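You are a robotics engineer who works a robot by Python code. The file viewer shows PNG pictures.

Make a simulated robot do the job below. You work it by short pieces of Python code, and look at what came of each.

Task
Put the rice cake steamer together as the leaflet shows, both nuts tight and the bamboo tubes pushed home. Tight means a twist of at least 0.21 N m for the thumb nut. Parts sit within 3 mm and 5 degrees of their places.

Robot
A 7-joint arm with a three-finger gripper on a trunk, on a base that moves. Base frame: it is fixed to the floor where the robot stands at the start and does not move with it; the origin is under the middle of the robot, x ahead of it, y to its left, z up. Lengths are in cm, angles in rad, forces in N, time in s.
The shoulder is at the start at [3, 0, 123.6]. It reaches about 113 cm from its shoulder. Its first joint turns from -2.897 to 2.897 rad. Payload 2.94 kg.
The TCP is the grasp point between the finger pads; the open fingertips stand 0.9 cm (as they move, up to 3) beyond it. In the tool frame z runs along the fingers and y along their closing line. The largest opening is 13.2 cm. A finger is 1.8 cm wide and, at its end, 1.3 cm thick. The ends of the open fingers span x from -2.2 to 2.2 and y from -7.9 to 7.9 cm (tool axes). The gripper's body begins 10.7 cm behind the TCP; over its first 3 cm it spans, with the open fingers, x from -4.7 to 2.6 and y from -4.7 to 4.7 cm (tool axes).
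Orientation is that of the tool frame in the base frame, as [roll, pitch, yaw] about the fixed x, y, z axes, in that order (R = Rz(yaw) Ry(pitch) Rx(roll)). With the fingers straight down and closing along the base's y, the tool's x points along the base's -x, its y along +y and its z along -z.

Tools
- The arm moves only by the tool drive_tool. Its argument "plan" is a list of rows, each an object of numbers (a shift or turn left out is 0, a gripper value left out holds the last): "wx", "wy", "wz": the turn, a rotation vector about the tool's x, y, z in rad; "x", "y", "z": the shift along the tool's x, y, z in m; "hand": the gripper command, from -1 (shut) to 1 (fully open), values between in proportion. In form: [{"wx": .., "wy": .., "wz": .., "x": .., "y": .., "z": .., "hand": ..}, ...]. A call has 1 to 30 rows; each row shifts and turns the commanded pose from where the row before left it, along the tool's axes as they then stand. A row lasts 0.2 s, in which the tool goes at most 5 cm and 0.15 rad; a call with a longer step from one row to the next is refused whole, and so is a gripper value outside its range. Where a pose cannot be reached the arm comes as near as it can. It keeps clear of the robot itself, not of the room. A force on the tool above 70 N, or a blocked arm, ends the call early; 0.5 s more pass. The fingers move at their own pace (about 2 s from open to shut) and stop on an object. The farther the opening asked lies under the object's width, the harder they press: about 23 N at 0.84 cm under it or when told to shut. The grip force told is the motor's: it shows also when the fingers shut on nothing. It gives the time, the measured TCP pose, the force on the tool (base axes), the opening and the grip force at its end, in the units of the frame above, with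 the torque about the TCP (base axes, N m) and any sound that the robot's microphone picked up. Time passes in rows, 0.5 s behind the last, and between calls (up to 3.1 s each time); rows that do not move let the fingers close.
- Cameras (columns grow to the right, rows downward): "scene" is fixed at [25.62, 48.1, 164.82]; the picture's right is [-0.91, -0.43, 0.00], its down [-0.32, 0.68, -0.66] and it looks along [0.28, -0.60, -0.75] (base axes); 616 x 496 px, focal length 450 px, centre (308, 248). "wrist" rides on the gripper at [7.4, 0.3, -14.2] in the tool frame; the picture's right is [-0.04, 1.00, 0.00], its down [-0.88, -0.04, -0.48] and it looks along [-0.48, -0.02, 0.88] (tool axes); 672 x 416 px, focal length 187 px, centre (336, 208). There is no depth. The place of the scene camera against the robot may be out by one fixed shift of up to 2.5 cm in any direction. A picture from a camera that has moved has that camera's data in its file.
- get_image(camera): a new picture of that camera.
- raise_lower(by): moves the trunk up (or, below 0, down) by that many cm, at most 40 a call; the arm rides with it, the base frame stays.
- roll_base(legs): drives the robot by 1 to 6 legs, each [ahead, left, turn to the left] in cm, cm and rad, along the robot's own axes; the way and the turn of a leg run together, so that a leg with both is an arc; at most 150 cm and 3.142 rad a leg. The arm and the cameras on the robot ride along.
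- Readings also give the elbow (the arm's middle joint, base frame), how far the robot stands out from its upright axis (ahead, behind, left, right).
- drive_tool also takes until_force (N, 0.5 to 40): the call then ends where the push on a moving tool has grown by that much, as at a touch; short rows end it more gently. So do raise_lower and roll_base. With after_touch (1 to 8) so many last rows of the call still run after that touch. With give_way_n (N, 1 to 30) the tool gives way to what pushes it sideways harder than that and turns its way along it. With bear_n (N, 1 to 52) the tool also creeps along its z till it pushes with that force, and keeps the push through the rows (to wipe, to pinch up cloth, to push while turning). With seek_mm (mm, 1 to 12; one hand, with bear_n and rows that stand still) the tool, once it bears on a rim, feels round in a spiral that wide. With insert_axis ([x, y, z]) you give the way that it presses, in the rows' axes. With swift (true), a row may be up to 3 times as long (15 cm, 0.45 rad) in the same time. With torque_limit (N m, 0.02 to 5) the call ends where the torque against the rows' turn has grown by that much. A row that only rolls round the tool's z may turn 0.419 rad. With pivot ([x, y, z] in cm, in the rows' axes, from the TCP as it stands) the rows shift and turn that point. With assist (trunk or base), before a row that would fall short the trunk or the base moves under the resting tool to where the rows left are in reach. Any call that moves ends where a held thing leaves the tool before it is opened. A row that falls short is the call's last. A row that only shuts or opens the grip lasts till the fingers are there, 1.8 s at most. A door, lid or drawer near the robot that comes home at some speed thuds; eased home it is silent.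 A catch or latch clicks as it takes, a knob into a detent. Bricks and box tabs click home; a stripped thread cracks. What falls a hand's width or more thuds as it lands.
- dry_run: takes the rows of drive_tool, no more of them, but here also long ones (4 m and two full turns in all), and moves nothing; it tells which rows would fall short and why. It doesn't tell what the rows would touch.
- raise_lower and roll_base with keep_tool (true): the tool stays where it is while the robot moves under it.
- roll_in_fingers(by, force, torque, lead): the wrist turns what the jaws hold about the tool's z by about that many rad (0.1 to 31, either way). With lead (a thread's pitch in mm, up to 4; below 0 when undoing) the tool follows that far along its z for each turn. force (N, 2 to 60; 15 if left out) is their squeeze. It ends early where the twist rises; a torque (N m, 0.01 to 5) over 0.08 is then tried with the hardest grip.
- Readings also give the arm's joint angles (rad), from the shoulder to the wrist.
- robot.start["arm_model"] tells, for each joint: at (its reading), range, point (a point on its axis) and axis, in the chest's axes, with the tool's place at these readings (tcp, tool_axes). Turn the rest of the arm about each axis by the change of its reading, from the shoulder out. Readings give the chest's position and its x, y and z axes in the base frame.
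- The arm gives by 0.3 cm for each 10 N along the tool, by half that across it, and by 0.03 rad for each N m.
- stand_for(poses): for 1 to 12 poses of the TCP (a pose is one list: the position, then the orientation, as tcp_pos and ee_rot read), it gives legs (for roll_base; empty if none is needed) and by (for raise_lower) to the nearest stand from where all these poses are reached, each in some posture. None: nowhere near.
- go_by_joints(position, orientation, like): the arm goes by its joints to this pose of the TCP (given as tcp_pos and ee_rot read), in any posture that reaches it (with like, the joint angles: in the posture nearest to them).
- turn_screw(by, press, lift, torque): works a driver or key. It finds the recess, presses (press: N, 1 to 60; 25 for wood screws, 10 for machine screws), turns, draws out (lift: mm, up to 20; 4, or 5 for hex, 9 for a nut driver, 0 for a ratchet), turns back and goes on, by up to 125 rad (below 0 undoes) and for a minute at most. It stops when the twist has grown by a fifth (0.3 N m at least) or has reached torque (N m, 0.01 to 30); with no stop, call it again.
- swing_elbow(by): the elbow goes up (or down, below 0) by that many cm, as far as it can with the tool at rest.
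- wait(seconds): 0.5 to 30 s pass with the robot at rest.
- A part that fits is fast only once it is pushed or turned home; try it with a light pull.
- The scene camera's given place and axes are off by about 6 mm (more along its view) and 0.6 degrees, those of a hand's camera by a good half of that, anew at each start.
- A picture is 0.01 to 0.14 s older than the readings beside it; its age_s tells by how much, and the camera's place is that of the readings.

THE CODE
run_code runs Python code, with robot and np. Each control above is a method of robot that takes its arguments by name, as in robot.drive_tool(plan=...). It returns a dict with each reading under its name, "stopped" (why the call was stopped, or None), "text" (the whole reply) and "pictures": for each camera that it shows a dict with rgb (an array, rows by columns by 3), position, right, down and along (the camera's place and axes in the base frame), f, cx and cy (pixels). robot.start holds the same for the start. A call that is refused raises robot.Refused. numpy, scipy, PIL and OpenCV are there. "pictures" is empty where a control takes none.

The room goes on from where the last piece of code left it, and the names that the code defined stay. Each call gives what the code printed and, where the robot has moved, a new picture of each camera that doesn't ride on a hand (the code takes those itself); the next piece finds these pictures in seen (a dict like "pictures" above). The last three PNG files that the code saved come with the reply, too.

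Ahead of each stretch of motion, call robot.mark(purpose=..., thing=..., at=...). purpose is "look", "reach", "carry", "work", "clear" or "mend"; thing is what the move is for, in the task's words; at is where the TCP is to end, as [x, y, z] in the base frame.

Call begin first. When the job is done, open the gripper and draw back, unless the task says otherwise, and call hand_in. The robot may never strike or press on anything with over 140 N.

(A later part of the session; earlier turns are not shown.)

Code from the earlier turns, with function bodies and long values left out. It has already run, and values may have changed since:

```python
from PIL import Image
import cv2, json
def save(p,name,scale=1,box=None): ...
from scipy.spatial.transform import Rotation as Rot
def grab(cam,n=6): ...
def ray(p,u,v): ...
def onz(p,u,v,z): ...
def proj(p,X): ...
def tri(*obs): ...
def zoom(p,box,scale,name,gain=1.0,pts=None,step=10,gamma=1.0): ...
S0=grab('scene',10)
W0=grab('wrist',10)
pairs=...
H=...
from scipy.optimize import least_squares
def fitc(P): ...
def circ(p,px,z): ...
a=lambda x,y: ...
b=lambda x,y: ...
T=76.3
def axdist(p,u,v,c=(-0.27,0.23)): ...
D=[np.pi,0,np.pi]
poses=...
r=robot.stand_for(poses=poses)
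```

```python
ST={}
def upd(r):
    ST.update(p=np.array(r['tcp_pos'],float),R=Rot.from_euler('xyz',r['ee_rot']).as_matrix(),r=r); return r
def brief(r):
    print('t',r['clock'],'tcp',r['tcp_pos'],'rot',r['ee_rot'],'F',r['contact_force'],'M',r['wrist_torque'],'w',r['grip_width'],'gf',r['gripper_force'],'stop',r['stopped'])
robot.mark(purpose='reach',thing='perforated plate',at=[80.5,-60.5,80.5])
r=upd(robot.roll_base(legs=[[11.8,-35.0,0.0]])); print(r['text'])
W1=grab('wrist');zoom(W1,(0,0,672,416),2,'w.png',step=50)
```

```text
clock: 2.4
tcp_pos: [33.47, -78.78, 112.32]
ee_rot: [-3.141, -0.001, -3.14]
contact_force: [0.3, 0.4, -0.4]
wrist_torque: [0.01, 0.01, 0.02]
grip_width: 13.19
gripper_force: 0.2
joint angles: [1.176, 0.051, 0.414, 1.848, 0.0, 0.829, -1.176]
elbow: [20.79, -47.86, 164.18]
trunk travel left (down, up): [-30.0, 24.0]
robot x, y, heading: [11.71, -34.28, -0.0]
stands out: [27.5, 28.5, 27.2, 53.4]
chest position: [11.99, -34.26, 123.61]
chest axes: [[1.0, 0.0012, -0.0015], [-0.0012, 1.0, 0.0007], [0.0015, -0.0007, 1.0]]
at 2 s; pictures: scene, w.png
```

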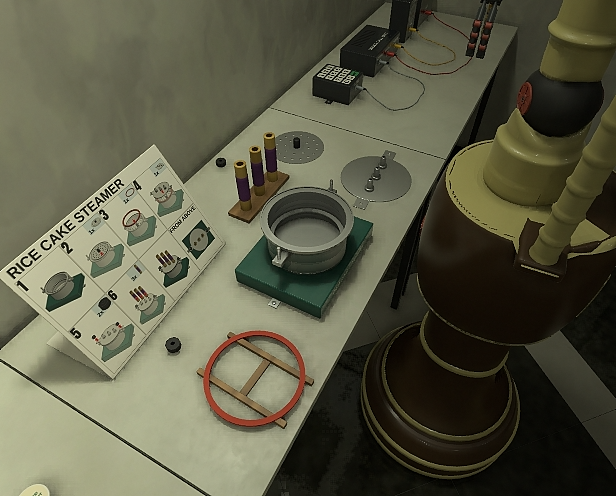

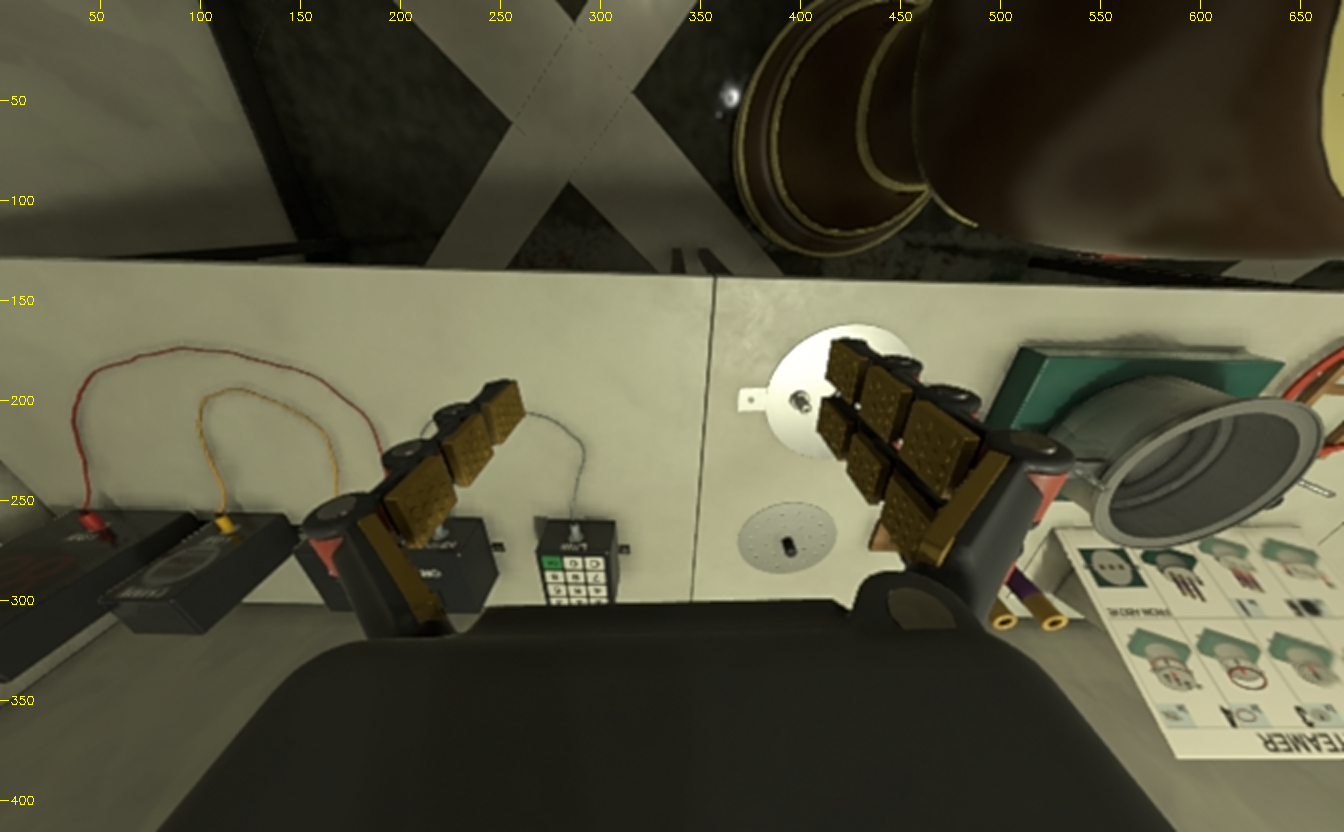

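```python
from scipy.spatial.transform import Slerp
def Rd(yaw=0.0):
    "fingers down; yaw 0 = start orientation (tool y along +y)"
    return Rot.from_euler('z',yaw).as_matrix()@np.diag([-1.,1,-1])
def hcmd(w): return float(np.clip(2*w/13.2-1,-1,1))
def mkrows(Ps,Rs,p0=None,R0=None):
    p=ST['p'] if p0 is None else p0; R=ST['R'] if R0 is None else R0; rows=[]
    for P,Q in zip(Ps,Rs):
        d=R.T@(P-p)/100; w=Rot.from_matrix(R.T@Q).as_rotvec()
        rows.append(dict(x=float(d[0]),y=float(d[1]),z=float(d[2]),wx=float(w[0]),wy=float(w[1]),wz=float(w[2]))); p,R=P,Q
    return rows
def path(wps,R1=None,v=4.0,blend=5.0,rspan=(0,1),acc=1.3,nmin=1):
    pts=[ST['p']]+[np.array(w,float) for w in wps]; R0=ST['R']; R1=R0 if R1 is None else R1
    dense=[pts[0]]
    for i in range(1,len(pts)-1):
        a_,b_,c_=pts[i-1:i+2]; l1=np.linalg.norm(b_-a_);l2=np.linalg.norm(c_-b_)
        bl=blend[i-1] if hasattr(blend,'__len__') else blend
        s=b_+(a_-b_)/l1*min(bl,l1*(0.5 if i>1 else 0.9)); e=b_+(c_-b_)/l2*min(bl,l2*(0.5 if i<len(pts)-2 else 0.9))
        for t in np.linspace(0,1,15): dense.append((1-t)**2*s+2*t*(1-t)*b_+t*t*e)
    dense.append(pts[-1]); dense=np.array(dense)
    L=np.r_[0,np.cumsum(np.linalg.norm(np.diff(dense,axis=0),axis=1)+1e-9)]
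    sl=Slerp([0,1],Rot.from_matrix([R0,R1]))
    for n in range(nmin,200):
        k=np.arange(n); sp=np.minimum(np.minimum(k+.7,n-k-.3)*acc,v); 
        if sp.sum()<L[-1]: continue
        s=np.cumsum(sp)/sp.sum()
        Ps=np.stack([np.interp(s*L[-1],L,dense[:,j]) for j in range(3)],1)
        u=np.clip((s-rspan[0])/(rspan[1]-rspan[0]),0,1)
        rows=mkrows(Ps,sl(u).as_matrix())
        if max(np.linalg.norm([r['wx'],r['wy'],r['wz']]) for r in rows)<0.145: return rows
def go(wps,R1=None,hand=None,hand_at=0,dry=False,kw={},**k):
    rows=path(wps,R1,**k)
    if hand is not None: rows[min(int(hand_at*len(rows)),len(rows)-1)]['hand']=hand
    if dry: 
        print(len(rows),robot.dry_run(plan=rows[:30])['text']); return
    for i in range(0,len(rows),30):
        r=upd(robot.drive_tool(plan=rows[i:i+30],**kw))
        if r['stopped']: break
    brief(r); return r
def dryposes(Ps,Rs):
    print(robot.dry_run(plan=mkrows([np.array(P,float) for P in Ps],Rs))['text'])
dryposes([[80.5,-60.6,88],[80.5,-60.6,80]],[Rd()]*2)
dryposes([[80.5,-60.6,100],[94,-42.5,100],[96,-42.5,82],[97,-42.5,80],[98,-42.5,79.5],[99,-42.5,79.5]],[Rd()]*6)
dryposes([[56,-18,110],[53,5,100],[53,5,80],[72.5,16,90],[72.5,16,79]],[Rd()]*5)
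print(tri((W0,267,236.2),(W1,375.5,200)))
zoom(W1,(350,150,672,330),4,'w.png')
```

```text
every row is in reach
every row is in reach
every row is in reach
(array([ 49.98, -68.06,  77.9 ]), [array([0.1, 0.5]), array([-0.2, -0.5])])
at 2 s; pictures: scene, w.png
```

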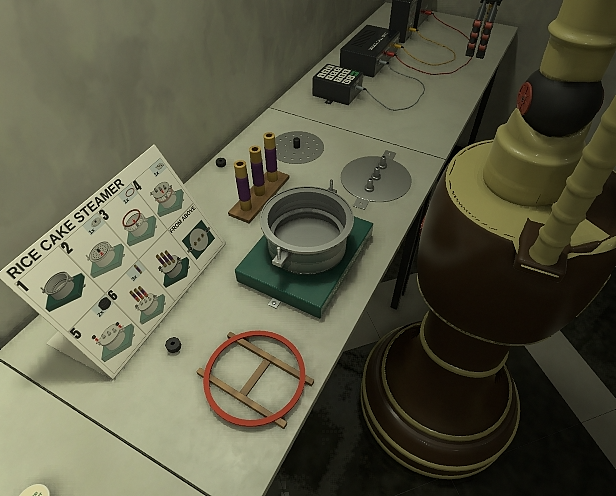

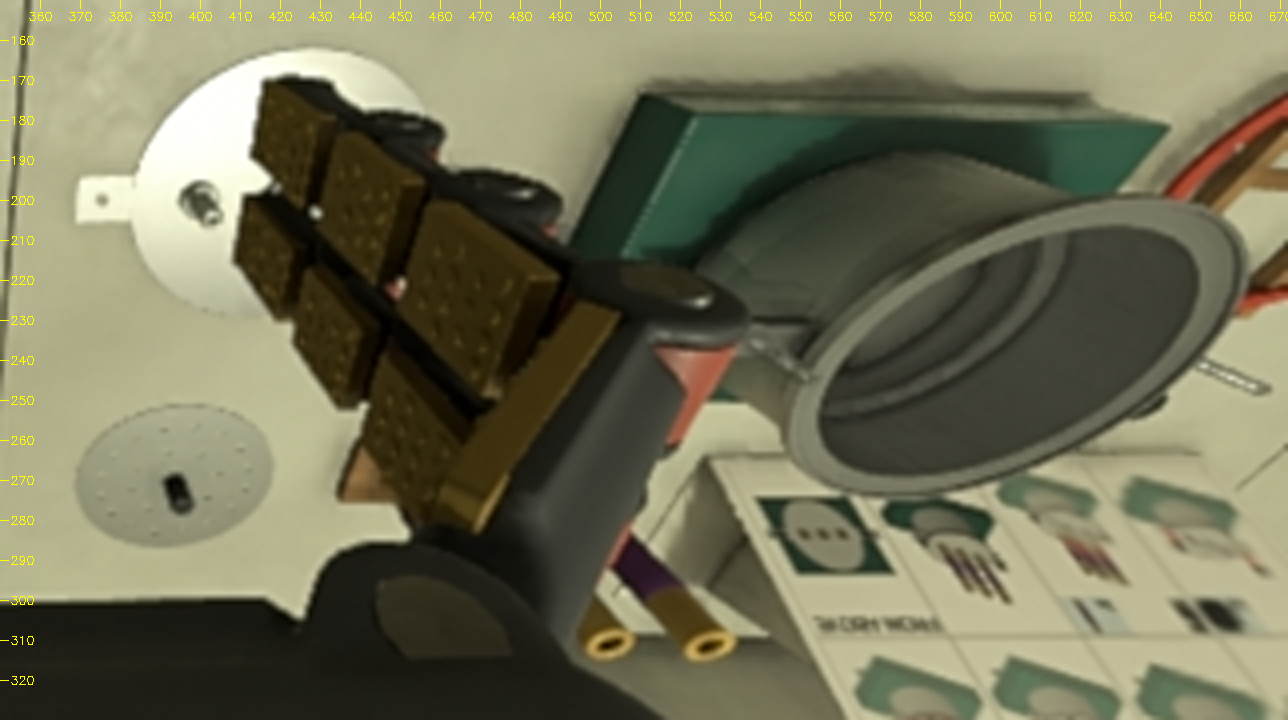

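```python
print(tri((W0,303.2,294.8),(W1,394,271)))
robot.mark(purpose='reach',thing='perforated plate',at=[79,-59.7,81.5])
r=go([[76,-60.5,101],[78.8,-59.7,89]],Rd(),hand=hcmd(5),blend=10)
W2=grab('wrist');S2=grab('scene');zoom(W2,(0,0,672,416),2,'w.png',step=50)
zoom(S2,(230,20,380,180),6,'a.png')
```

```text
(array([ 78.12, -59.94,  78.36]), [array([0.1, 0.5]), array([-0.2, -0.5])])
t 7.1 tcp [79.02, -59.82, 88.93] rot [3.142, 0.0, 3.138] F [-0.7, -0.6, 0.3] M [-0.03, -0.02, 0.0] w 4.99 gf 0.1 stop None
at 7 s; pictures: scene, w.png, a.png
```

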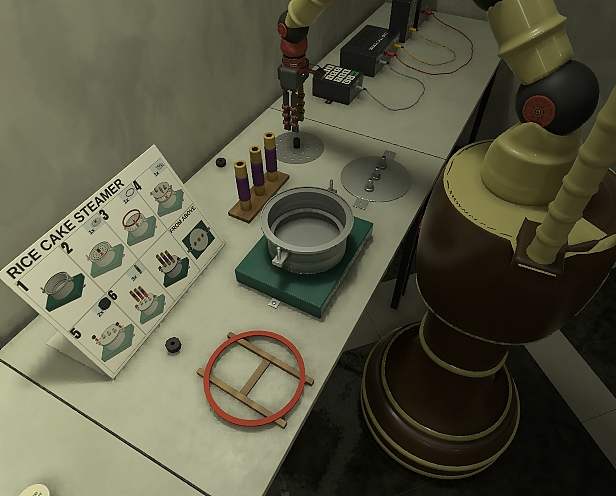

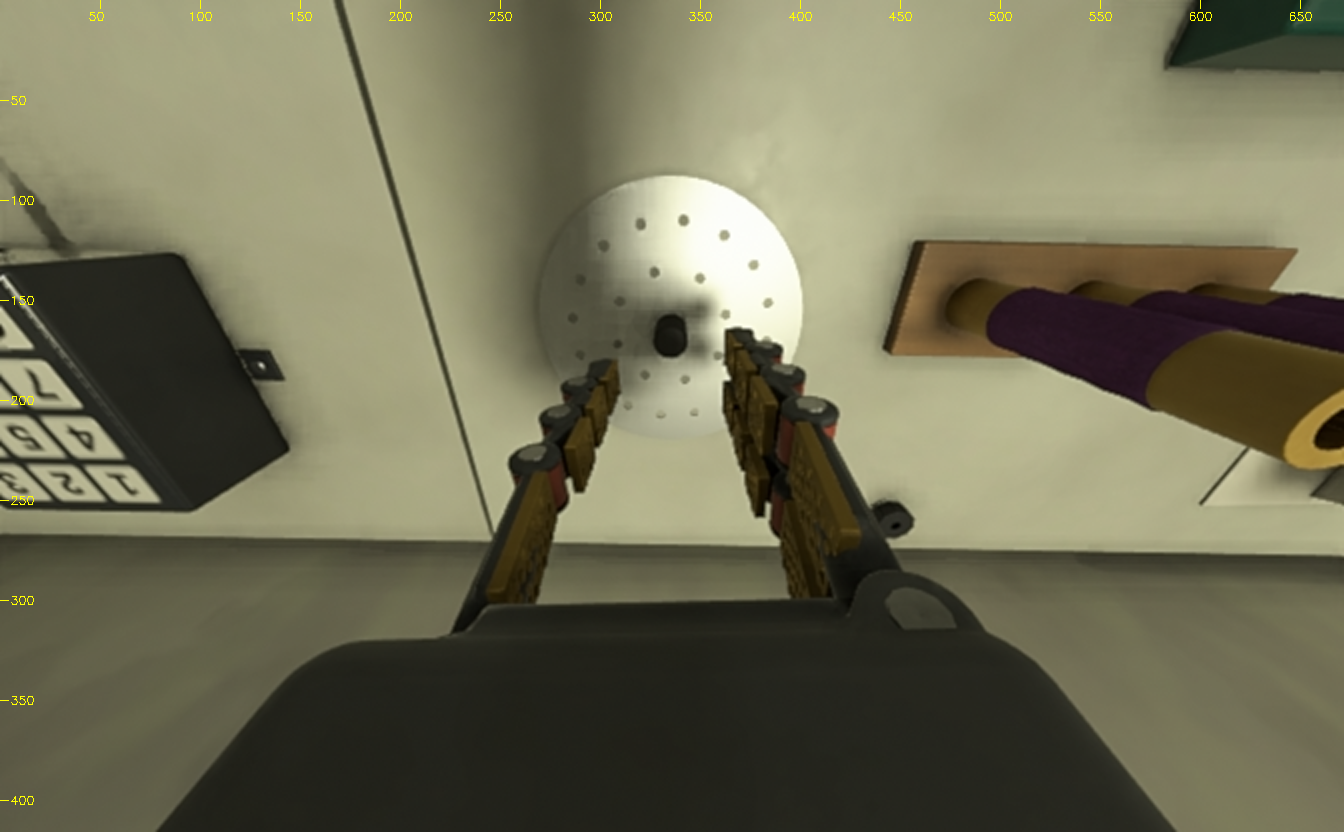

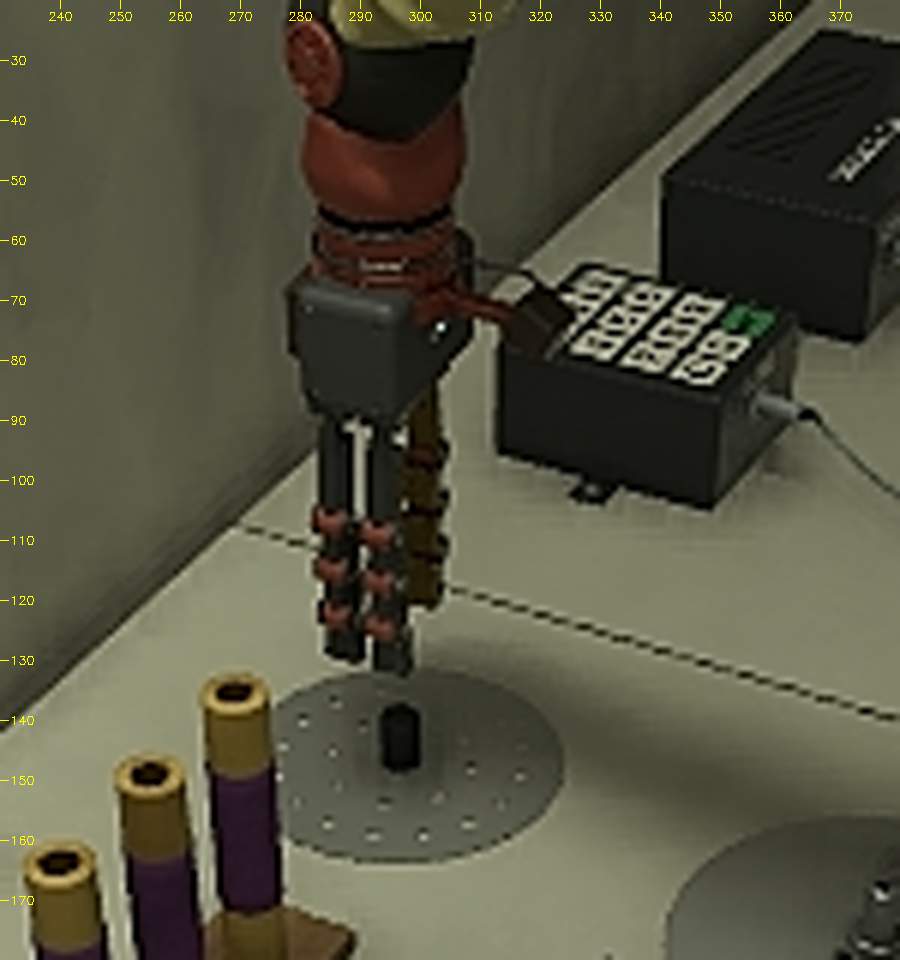

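```python
zoom(W2,(260,80,410,230),8,'w.png',gamma=.7)
zoom(W0,(230,160,440,240),6,'a.png',gamma=.7)
zoom(W2,(420,10,672,280),5,'b.png',gamma=.8)
print({k:v for k,v in W2.items() if k!='rgb'})
for W_,r_ in ((W0,robot.start),(W2,r)):
    R_=Rot.from_euler('xyz',r_['ee_rot']).as_matrix();print(R_.T@(W_['position']-r_['tcp_pos']),np.round(R_.T@W_['right'],4).tolist(),np.round(R_.T@W_['down'],4).tolist(),np.round(R_.T@W_['along'],4).tolist())
```

```text
{'position': array([ 71.72, -59.41, 103.36]), 'right': array([ 0.05,  1.  , -0.  ]), 'down': array([ 0.88, -0.04,  0.48]), 'along': array([ 0.48, -0.02, -0.88]), 'f': 187.1, 'cx': 336.0, 'cy': 208.0, 'age_s': 0.031}
[  7.21   0.44 -13.87] [-0.0429, 0.9991, 0.0014] [-0.8794, -0.0372, -0.4746] [-0.4742, -0.0217, 0.8801]
[  7.3    0.38 -14.43] [-0.0437, 0.9991, -0.0001] [-0.8786, -0.0385, -0.476] [-0.4756, -0.0206, 0.8794]
at 7 s; pictures: w.png, a.png, b.png
```

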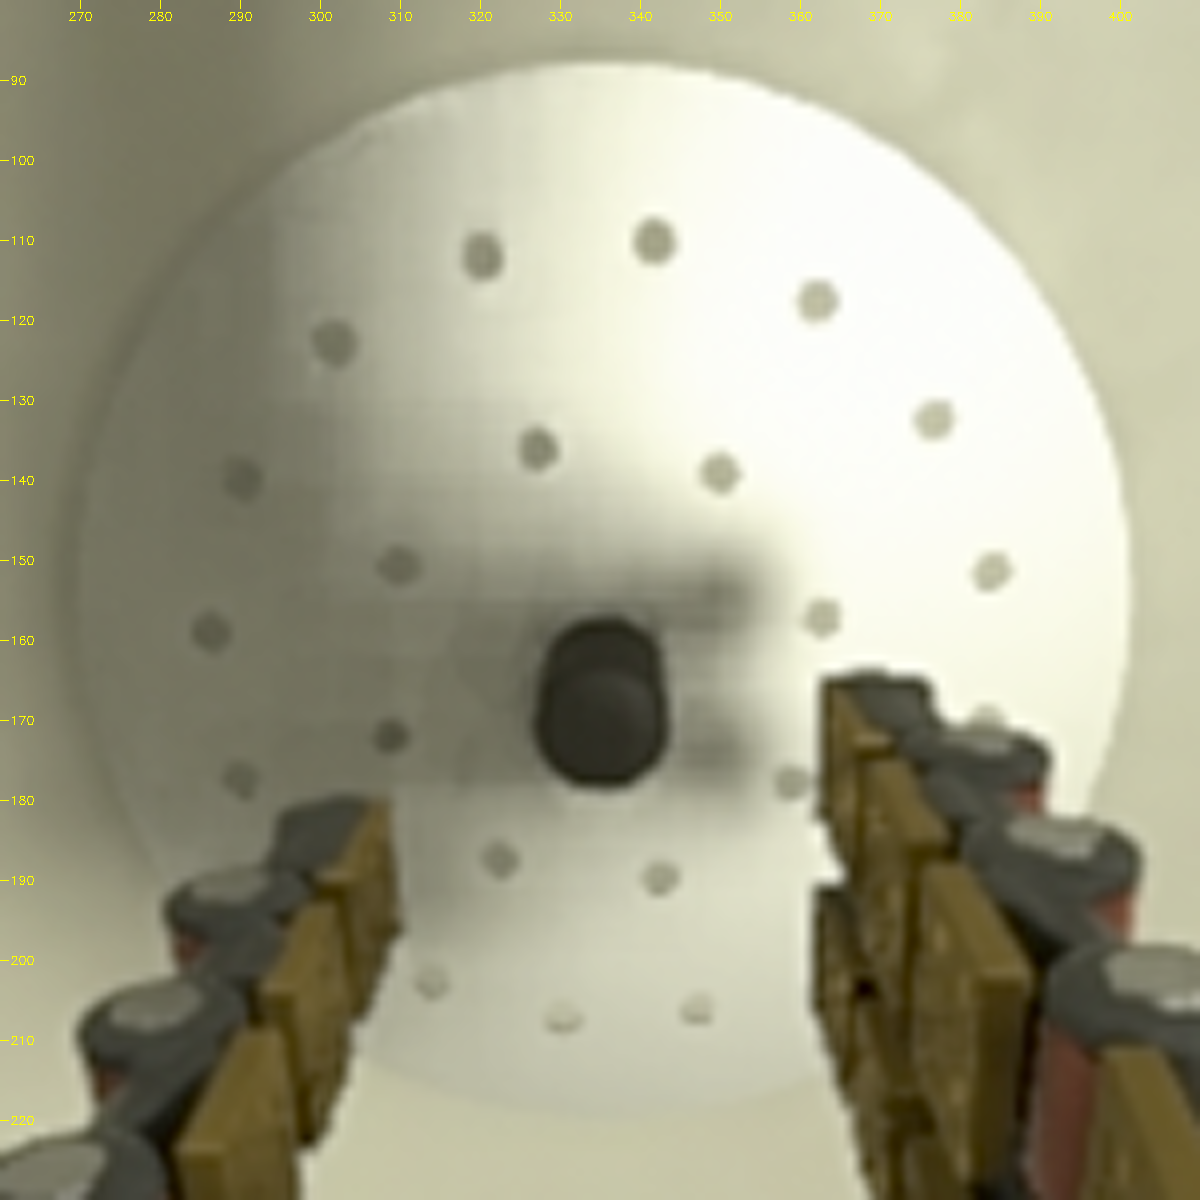

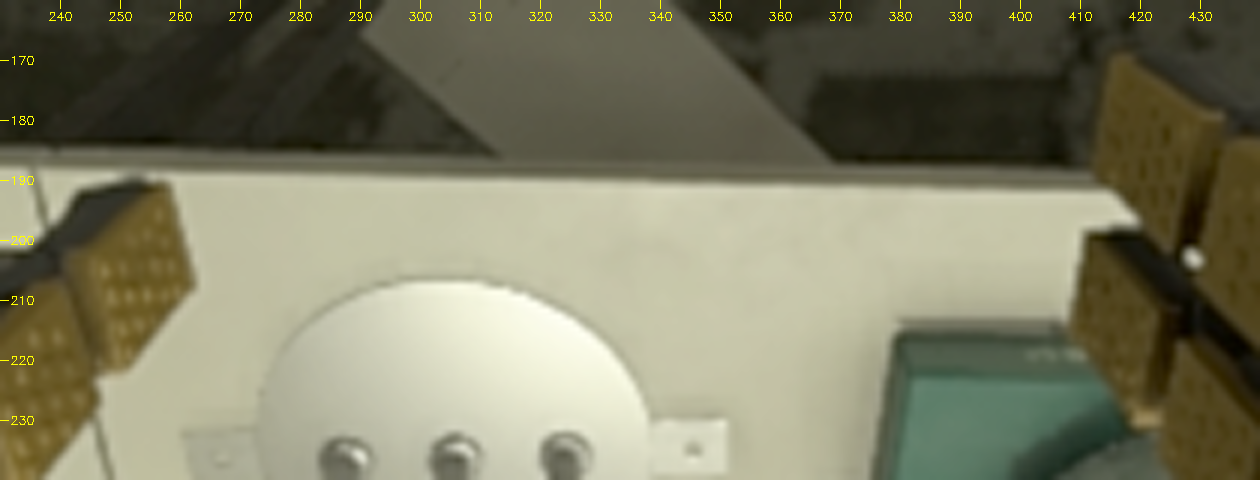

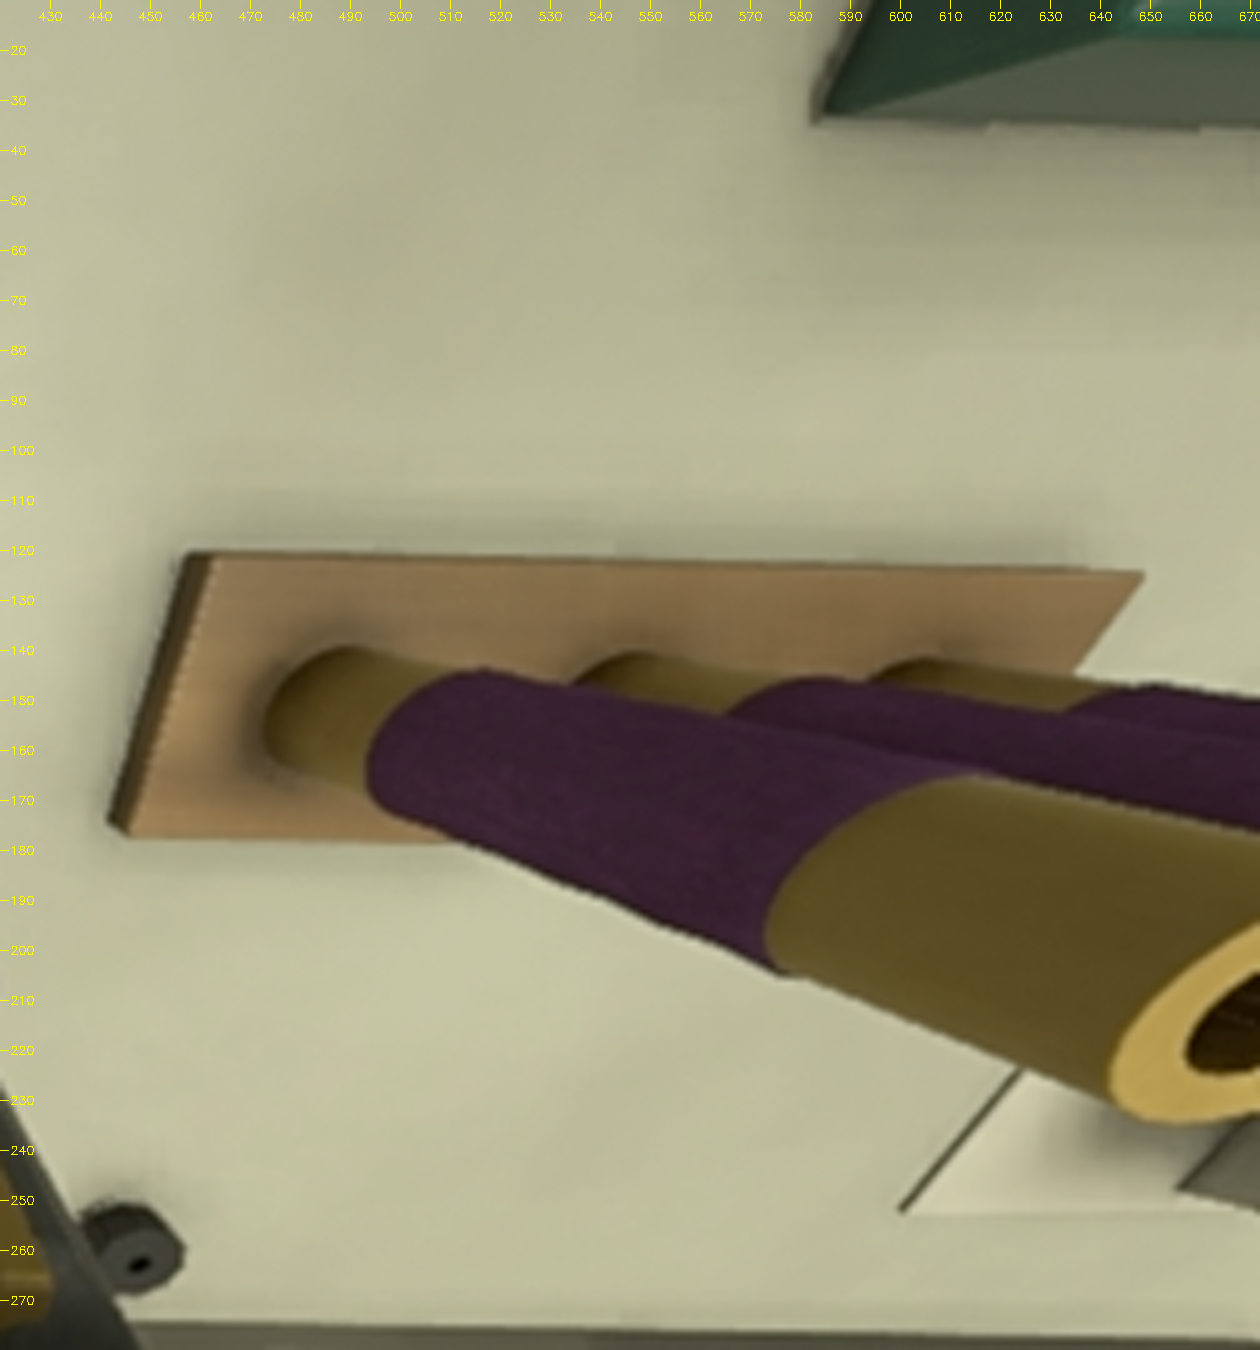

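```python
print(W1['position'],[W1[k].tolist() for k in ('right','down','along')])
print(r['text'])
def orth(M):
    U,_,V=np.linalg.svd(M);return U@V
Mc=orth(np.array([[-0.0433,0.9991,0.0006],[-0.879,-0.0378,-0.4753],[-0.4749,-0.0212,0.8798]]))
TC=dict(position=np.array([7.4,0.3,-14.2]),right=Mc[0],down=Mc[1],along=Mc[2],f=187.1,cx=336.,cy=208.)
def ony(p,u,v,y):
    d=ray(p,u,v); return p['position']+d*(y-p['position'][1])/d[1]
print('open')
for px,y in [((258,190.6),-6.6),((262.7,207.5),-6.6),((415.7,169),6.6),((412.5,187.5),6.6),((411,198.8),6.6),((408.2,215.3),6.6)]:
    print(ony(TC,*px,y),onz(TC,*px,0.9))
print('5cm')
for px,y in [((308.6,180.2),-2.5),((310.3,196),-2.5),((362.8,164.8),2.5),((362.5,182.5),2.5),((361.9,191),2.5),((361.6,206.5),2.5)]:
    print(ony(TC,*px,y),onz(TC,*px,2.7))
print('rack',tri((W0,341.3,287.3),(W2,462.7,121.3)))
print('basecorner',tri((W0,370.3,270),(W2,584.6,32.5)))
print('knobtop',tri((W1,395,275.2),(W2,335.2,171)))
print('knobbase',tri((W0,303.2,295.5),(W1,393.6,270.6),(W2,335.4,164.3)))
```

```text
[ 26.17 -78.43 126.38] [[0.0407, 0.9991, 0.0005], [0.8795, -0.0361, 0.4746], [0.4742, -0.0189, -0.8802]]
clock: 7.1
tcp_pos: [79.02, -59.82, 88.93]
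ee_rot: [3.142, 0.0, 3.138]
contact_force: [-0.7, -0.6, 0.3]
wrist_torque: [-0.03, -0.02, 0.0]
grip_width: 4.99
gripper_force: 0.1
joint angles: [0.384, 0.77, 0.412, 1.229, 0.002, 0.726, -0.379]
elbow: [50.05, -48.29, 144.45]
joints allow a turn about the tool's z of: [3.316, -2.618]
trunk travel left (down, up): [-30.0, 24.0]
robot x, y, heading: [11.7, -34.24, -0.0]
stands out: [73.6, 28.5, 27.0, 31.6]
chest position: [12.52, -34.35, 123.47]
chest axes: [[1.0, 0.0012, -0.0059], [-0.0012, 1.0, 0.0013], [0.0059, -0.0013, 1.0]]
open
[ 1.44 -6.6   0.48] [ 1.27 -6.8   0.9 ]
[-0.22 -6.6   0.54] [-0.41 -6.77  0.9 ]
[2.66 6.6  0.76] [2.62 6.66 0.9 ]
[1.02 6.6  0.8 ] [0.98 6.64 0.9 ]
[-0.02  6.6   0.73] [-0.1   6.67  0.9 ]
[-1.73  6.6   0.76] [-1.82  6.66  0.9 ]
5cm
[ 1.55 -2.5   2.24] [ 1.39 -2.58  2.7 ]
[-0.01 -2.5   2.14] [-0.26 -2.6   2.7 ]
[2.72 2.5  2.46] [2.65 2.53 2.7 ]
[1.07 2.5  2.36] [0.94 2.55 2.7 ]
[0.08 2.5  2.64] [0.06 2.51 2.7 ]
[-1.6   2.5   2.58] [-1.66  2.52  2.7 ]
rack (array([ 73.8 , -44.83,  78.96]), [array([0.7, 0.6]), array([-2.6, -1.2])])
basecorner (array([ 66.2 , -34.29,  78.16]), [array([0.7, 0.7]), array([-3.5, -1. ])])
knobtop (array([ 79.03, -59.83,  79.69]), [array([-0.1,  0.1]), array([ 0.3, -0.2])])
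knobbase (array([ 78.54, -59.93,  78.11]), [array([ 0.3, -0.1]), array([-0.1,  0.2]), array([-0.8, -0.4])])
at 7 s; pictures: none, as the robot has not moved
```

```python
CAMP=np.array([6.87,0.36,-13.93])
TC['position']=CAMP
def toolpose(W):
    "TCP pose implied by a wrist picture's (nominal) camera data"
    R_=orth(np.array([W['right'],W['down'],W['along']]).T@Mc); return W['position']-R_@np.array([7.4,0.3,-14.2]),R_
def camat(p,R,rgb=None):
    d=dict(position=p+R@CAMP,right=R@Mc[0],down=R@Mc[1],along=R@Mc[2],f=187.1,cx=336.,cy=208.,rgb=rgb,p=np.array(p),R=np.array(R)); return d
def fix(W): return camat(*toolpose(W),W['rgb'])
F0,F1,F2=fix(W0),fix(W1),fix(W2)
print(tri((F0,303.2,295.5),(F1,393.6,270.6),(F2,335.4,164.5)))
c=lambda x,y:(260+x/8,80+y/8)
pl=[c(612,61),c(1132,590),c(75,600),c(600,1117),c(960,183),c(250,205),c(1085,915),c(160,905)]
for z in (77.5,77.9,78.3): print(z,circ(F2,pl,z),onz(F2,335.4,164.5,z),F2['p'])
```

```text
(array([ 79.1 , -59.86,  77.82]), [array([ 0.4, -0.1]), array([-0.1,  0.2]), array([-0.7, -0.5])])
77.5 (array([ 79.5 , -59.57]), np.float64(9.20446975080298), np.float64(0.3022303185562815)) [ 79.26 -59.77  77.5 ] [ 79.13 -59.73  89.17]
77.9 (array([ 79.39, -59.56]), np.float64(9.060596190297534), np.float64(0.29750620590225446)) [ 79.15 -59.77  77.9 ] [ 79.13 -59.73  89.17]
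78.3 (array([ 79.28, -59.56]), np.float64(8.916722629792739), np.float64(0.29278209324821647)) [ 79.04 -59.76  78.3 ] [ 79.13 -59.73  89.17]
at 7 s; pictures: none, as the robot has not moved
```

```python
from scipy.ndimage import map_coordinates, gaussian_filter
def cpts(c,r,ang): return np.stack([c[0]+r*np.cos(ang),c[1]+r*np.sin(ang),np.full(len(ang),c[2])],1)
def edges(p,c,r,angs=None,win=3,sign=0,chan=None,thr=3):
    "edge pixels near the projection of a level circle; sign +1: brighter outside"
    ang=np.radians(np.arange(0,360,4) if angs is None else np.asarray(angs,float))
    g=p['rgb'].astype(float); g=g.mean(2) if chan is None else g@np.array(chan,float)
    g=gaussian_filter(g,0.5)
    q=proj(p,cpts(c,r,ang)); t=proj(p,cpts(c,r,ang+.01))-q; o=proj(p,cpts(c,r+.05,ang))-q
    n=np.stack([t[:,1],-t[:,0]],1); n/=np.linalg.norm(n,axis=1)[:,None]; n*=np.sign((n*o).sum(1))[:,None]
    s=np.arange(-win,win+.01,.1); out=[]
    for qi,ni in zip(q,n):
        if not(2<qi[0]<g.shape[1]-2 and 2<qi[1]<g.shape[0]-2): continue
        f=lambda s: map_coordinates(g,[qi[1]+s*ni[1]-.5,qi[0]+s*ni[0]-.5],order=1)
        d=f(s+.6)-f(s-.6); d=np.abs(d) if sign==0 else d*sign
        k=np.argmax(d)
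        if d[k]>thr and 0<k<len(s)-1:
            w=np.clip(d-0.6*d[k],0,None)*(np.abs(s-s[k])<1.5); out.append(qi+ni*(w@s)/w.sum())
    return np.array(out)
def rfit(p,E,z,r=None):
    P=np.array([onz(p,u,v,z) for u,v in E])[:,:2]; c0,r0,_=fitc(P)
    f=lambda x: np.linalg.norm(P-x[:2],axis=1)-(x[2] if r is None else r)
    s=least_squares(f,[*c0,r0],loss='cauchy',f_scale=0.04)
    return np.array([s.x[0],s.x[1],z]),(s.x[2] if r is None else r),round(float(np.median(np.abs(s.fun))),3),len(P)
def fitcircle(p,c,r,it=2,fixr=False,**k):
    for i in range(it):
        E=edges(p,c,r,**k); c,r,e,n=rfit(p,E,c[2],r if fixr else None)
    return c,r,e,n,E
c_,r_,e,n,E=fitcircle(F2,[79.15,-59.77,77.85],8.9,win=4);print(c_,r_,e,n)
zoom(F2,(260,80,410,230),6,'w.png',pts=E)
```

```text
[ 79.2  -59.75  77.85] 8.84719144929041 0.026 72
at 7 s; pictures: w.png
```

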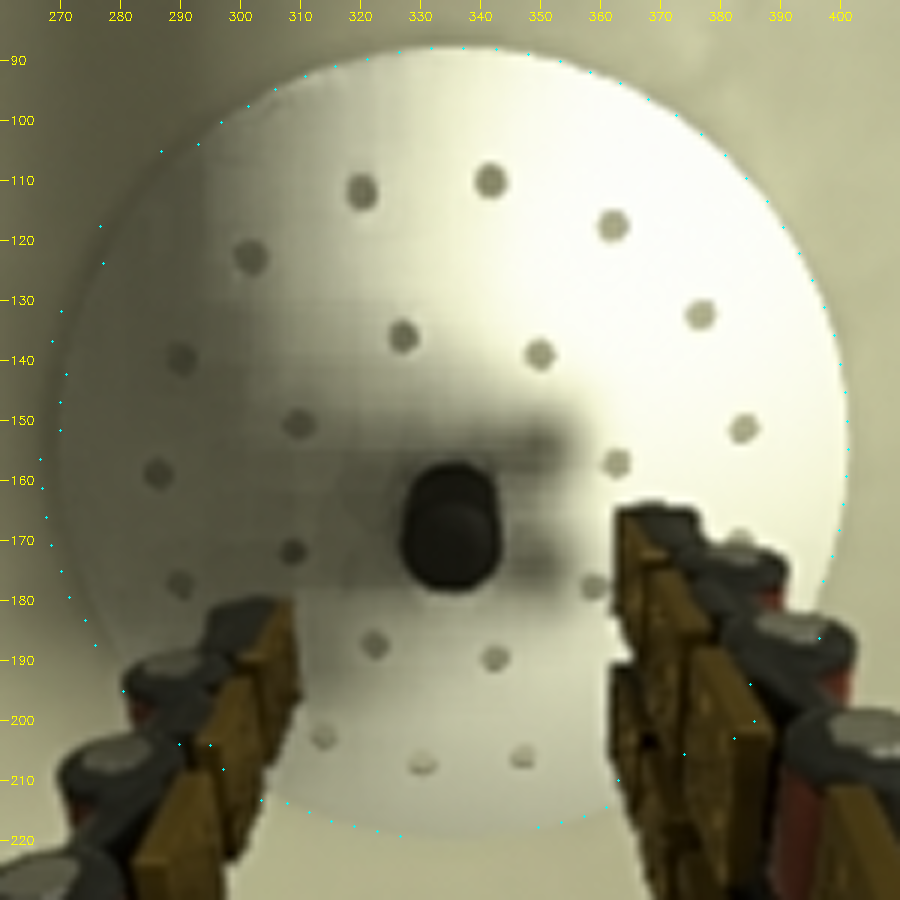

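```python
LOG=[]
def look(n=6):
    F=fix(grab('wrist',n)); LOG.append((F['p'].copy(),np.array(ST['r']['tcp_pos']),ST.get('cmd')))
    print('cam tcp',F['p'],'read',ST['r']['tcp_pos'],'cmd',ST.get('cmd'),'tilt/yaw',np.round(Rot.from_matrix(F['R']@Rd().T).as_rotvec(),4).tolist())
    ST['p']=F['p'].copy(); ST['R']=F['R'].copy(); return F
_go=go
def go(wps,*a,**k):
    ST['cmd']=np.array(wps[-1],float); return _go(wps,*a,**k)
ST['p']=F2['p'].copy();ST['R']=F2['R'].copy()
r=go([[79.2,-59.78,81.5]],Rd(),hand=hcmd(3.4),v=2.5)
F3=look()
c_,r_,e,n,E=fitcircle(F3,[79.2,-59.75,77.85],8.85,win=4);print(c_,r_,e,n)
zoom(F3,(220,50,450,280),5,'w.png',pts=E,gamma=.7)
```

```text
t 8.5 tcp [78.93, -59.7, 81.43] rot [3.138, -0.007, -3.136] F [0.2, 0.2, 0.2] M [-0.01, 0.01, 0.01] w 3.47 gf 0.1 stop None
cam tcp [ 79.03 -59.57  81.47] read [78.93, -59.7, 81.43] cmd [ 79.2  -59.78  81.5 ] tilt/yaw [0.0045, 0.0062, 0.0038]
[ 79.06 -60.02  77.85] 8.72445599500799 0.161 32
at 9 s; pictures: scene, w.png
```

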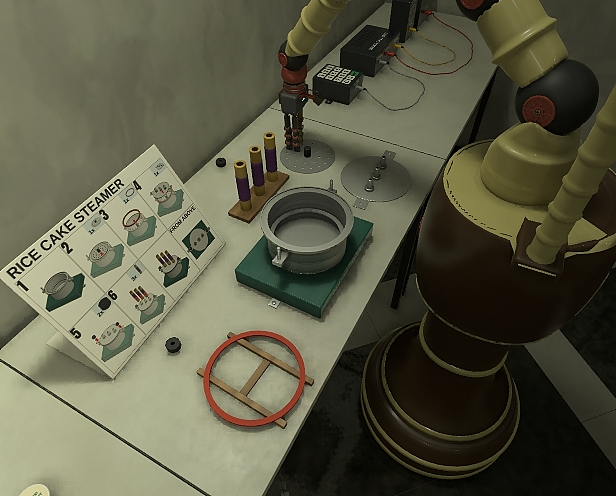

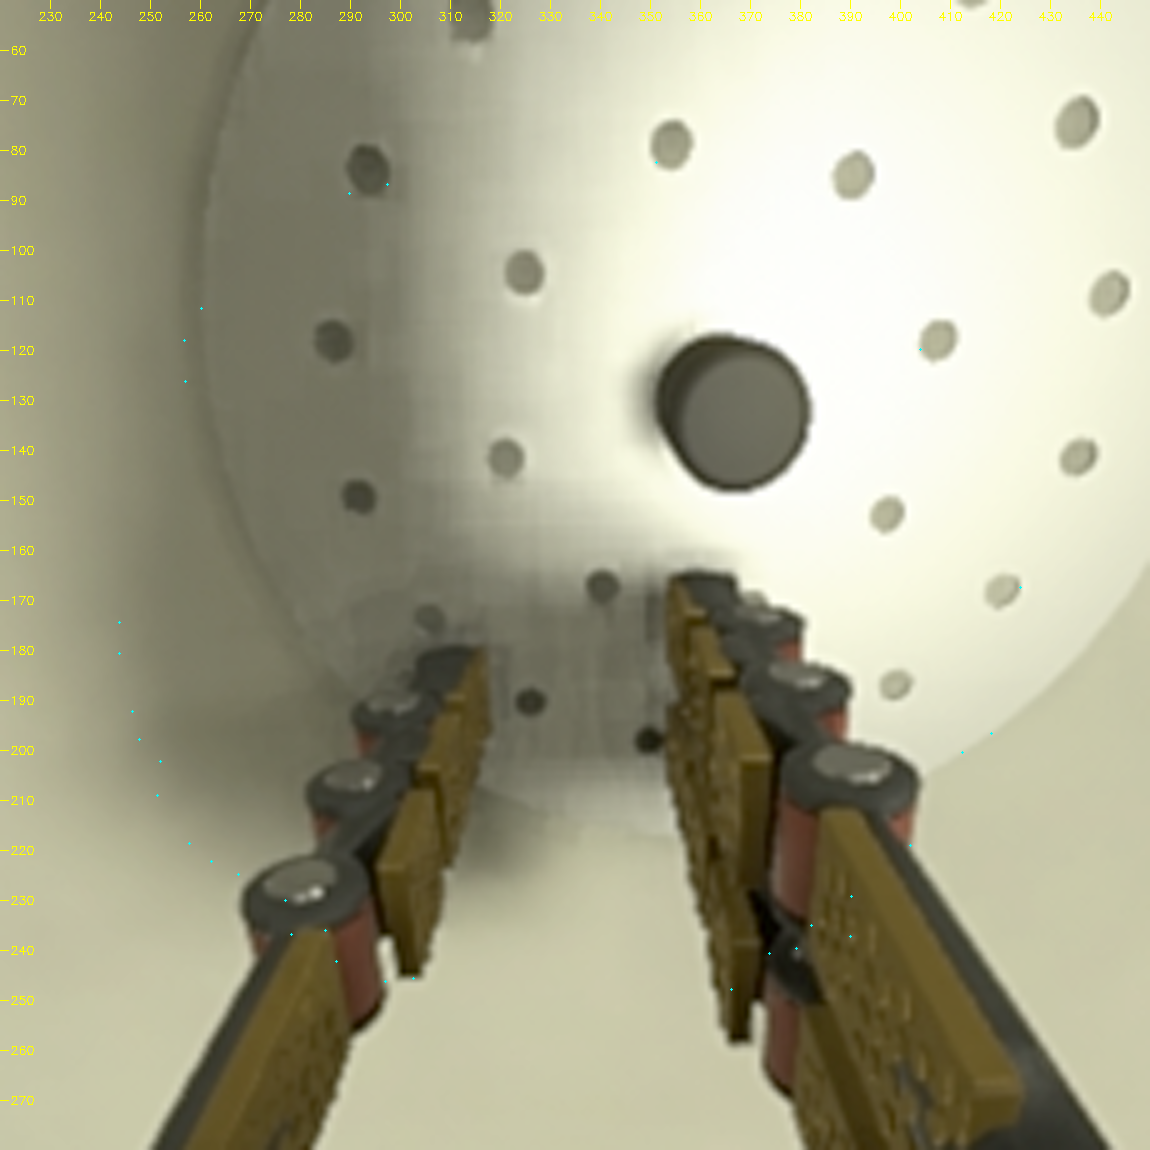

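```python
print(r['text'])
c0=onz(F3,363.5,129,77.85);print(c0)
c_,r_,e,n,E=fitcircle(F3,c0,8.85,win=5);print(c_,r_,e,n)
zoom(F3,(0,0,672,416),2,'w.png',pts=E,gamma=.9,step=50)
S3=grab('scene');zoom(S3,(210,60,420,230),6,'a.png')
```

```text
clock: 8.5
tcp_pos: [78.93, -59.7, 81.43]
ee_rot: [3.138, -0.007, -3.136]
contact_force: [0.2, 0.2, 0.2]
wrist_torque: [-0.01, 0.01, 0.01]
grip_width: 3.47
gripper_force: 0.1
joint angles: [0.38, 0.894, 0.433, 1.159, 0.003, 0.658, -0.387]
elbow: [52.2, -49.16, 139.07]
joints allow a turn about the tool's z of: [3.316, -2.618]
trunk travel left (down, up): [-30.0, 24.0]
robot x, y, heading: [11.7, -34.24, -0.0]
stands out: [73.8, 28.5, 27.0, 31.5]
chest position: [12.55, -34.36, 123.46]
chest axes: [[1.0, 0.0012, -0.0062], [-0.0012, 1.0, 0.0013], [0.0062, -0.0013, 1.0]]
[ 73.92 -56.91  77.85]
[ 74.01 -56.9   77.85] 8.82133398659594 0.013 71
at 9 s; pictures: w.png, a.png
```

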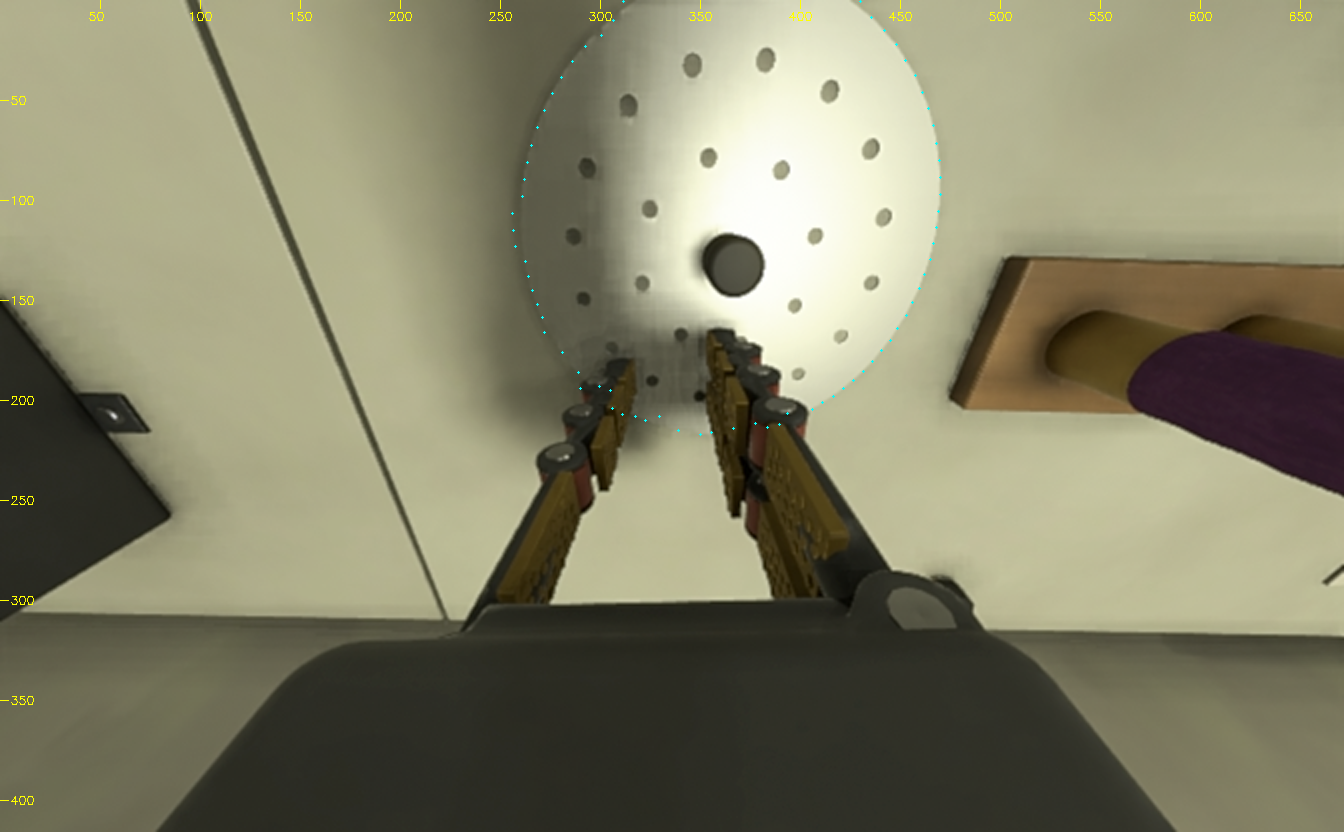

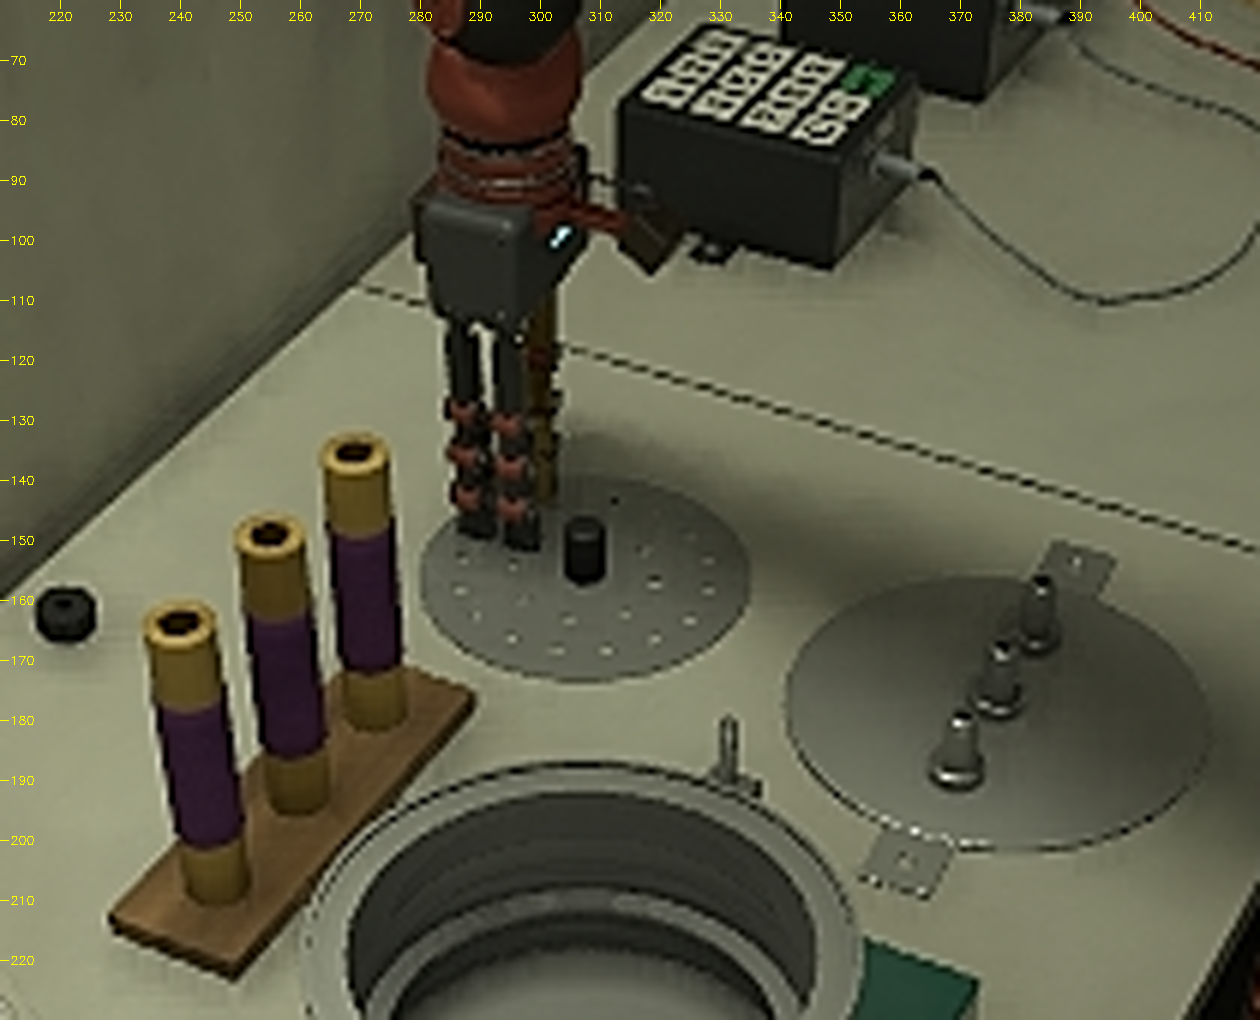

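```python
robot.mark(purpose='reach',thing='perforated plate',at=[74.0,-56.95,81.2])
r=go([[78.0,-56.95,81.5],[74.02,-56.95,81.2]],Rd(),hand=hcmd(4.0),v=2.0,blend=1.6,acc=0.9)
F4=look()
c_,r_,e,n,E=fitcircle(F4,[74.0,-56.9,77.8],8.83,win=5);print(c_,r_,e,n,'tool',F4['R'].T@(c_-F4['p']))
zoom(F4,(200,40,470,290),4,'w.png',pts=E,gamma=.8)
```

```text
t 10.0 tcp [73.89, -57.13, 81.16] rot [-3.141, 0.006, 3.141] F [0.9, -0.4, 2.8] M [0.09, 0.01, -0.02] w 4.04 gf 0.0 stop None
cam tcp [ 73.99 -57.12  81.24] read [73.89, -57.13, 81.16] cmd [ 74.02 -56.95  81.2 ] tilt/yaw [-0.0011, -0.0075, 0.0003]
[ 73.82 -57.15  77.8 ] 8.938056416780118 0.184 36 tool [ 0.19 -0.02  3.43]
at 10 s; pictures: scene, w.png
```

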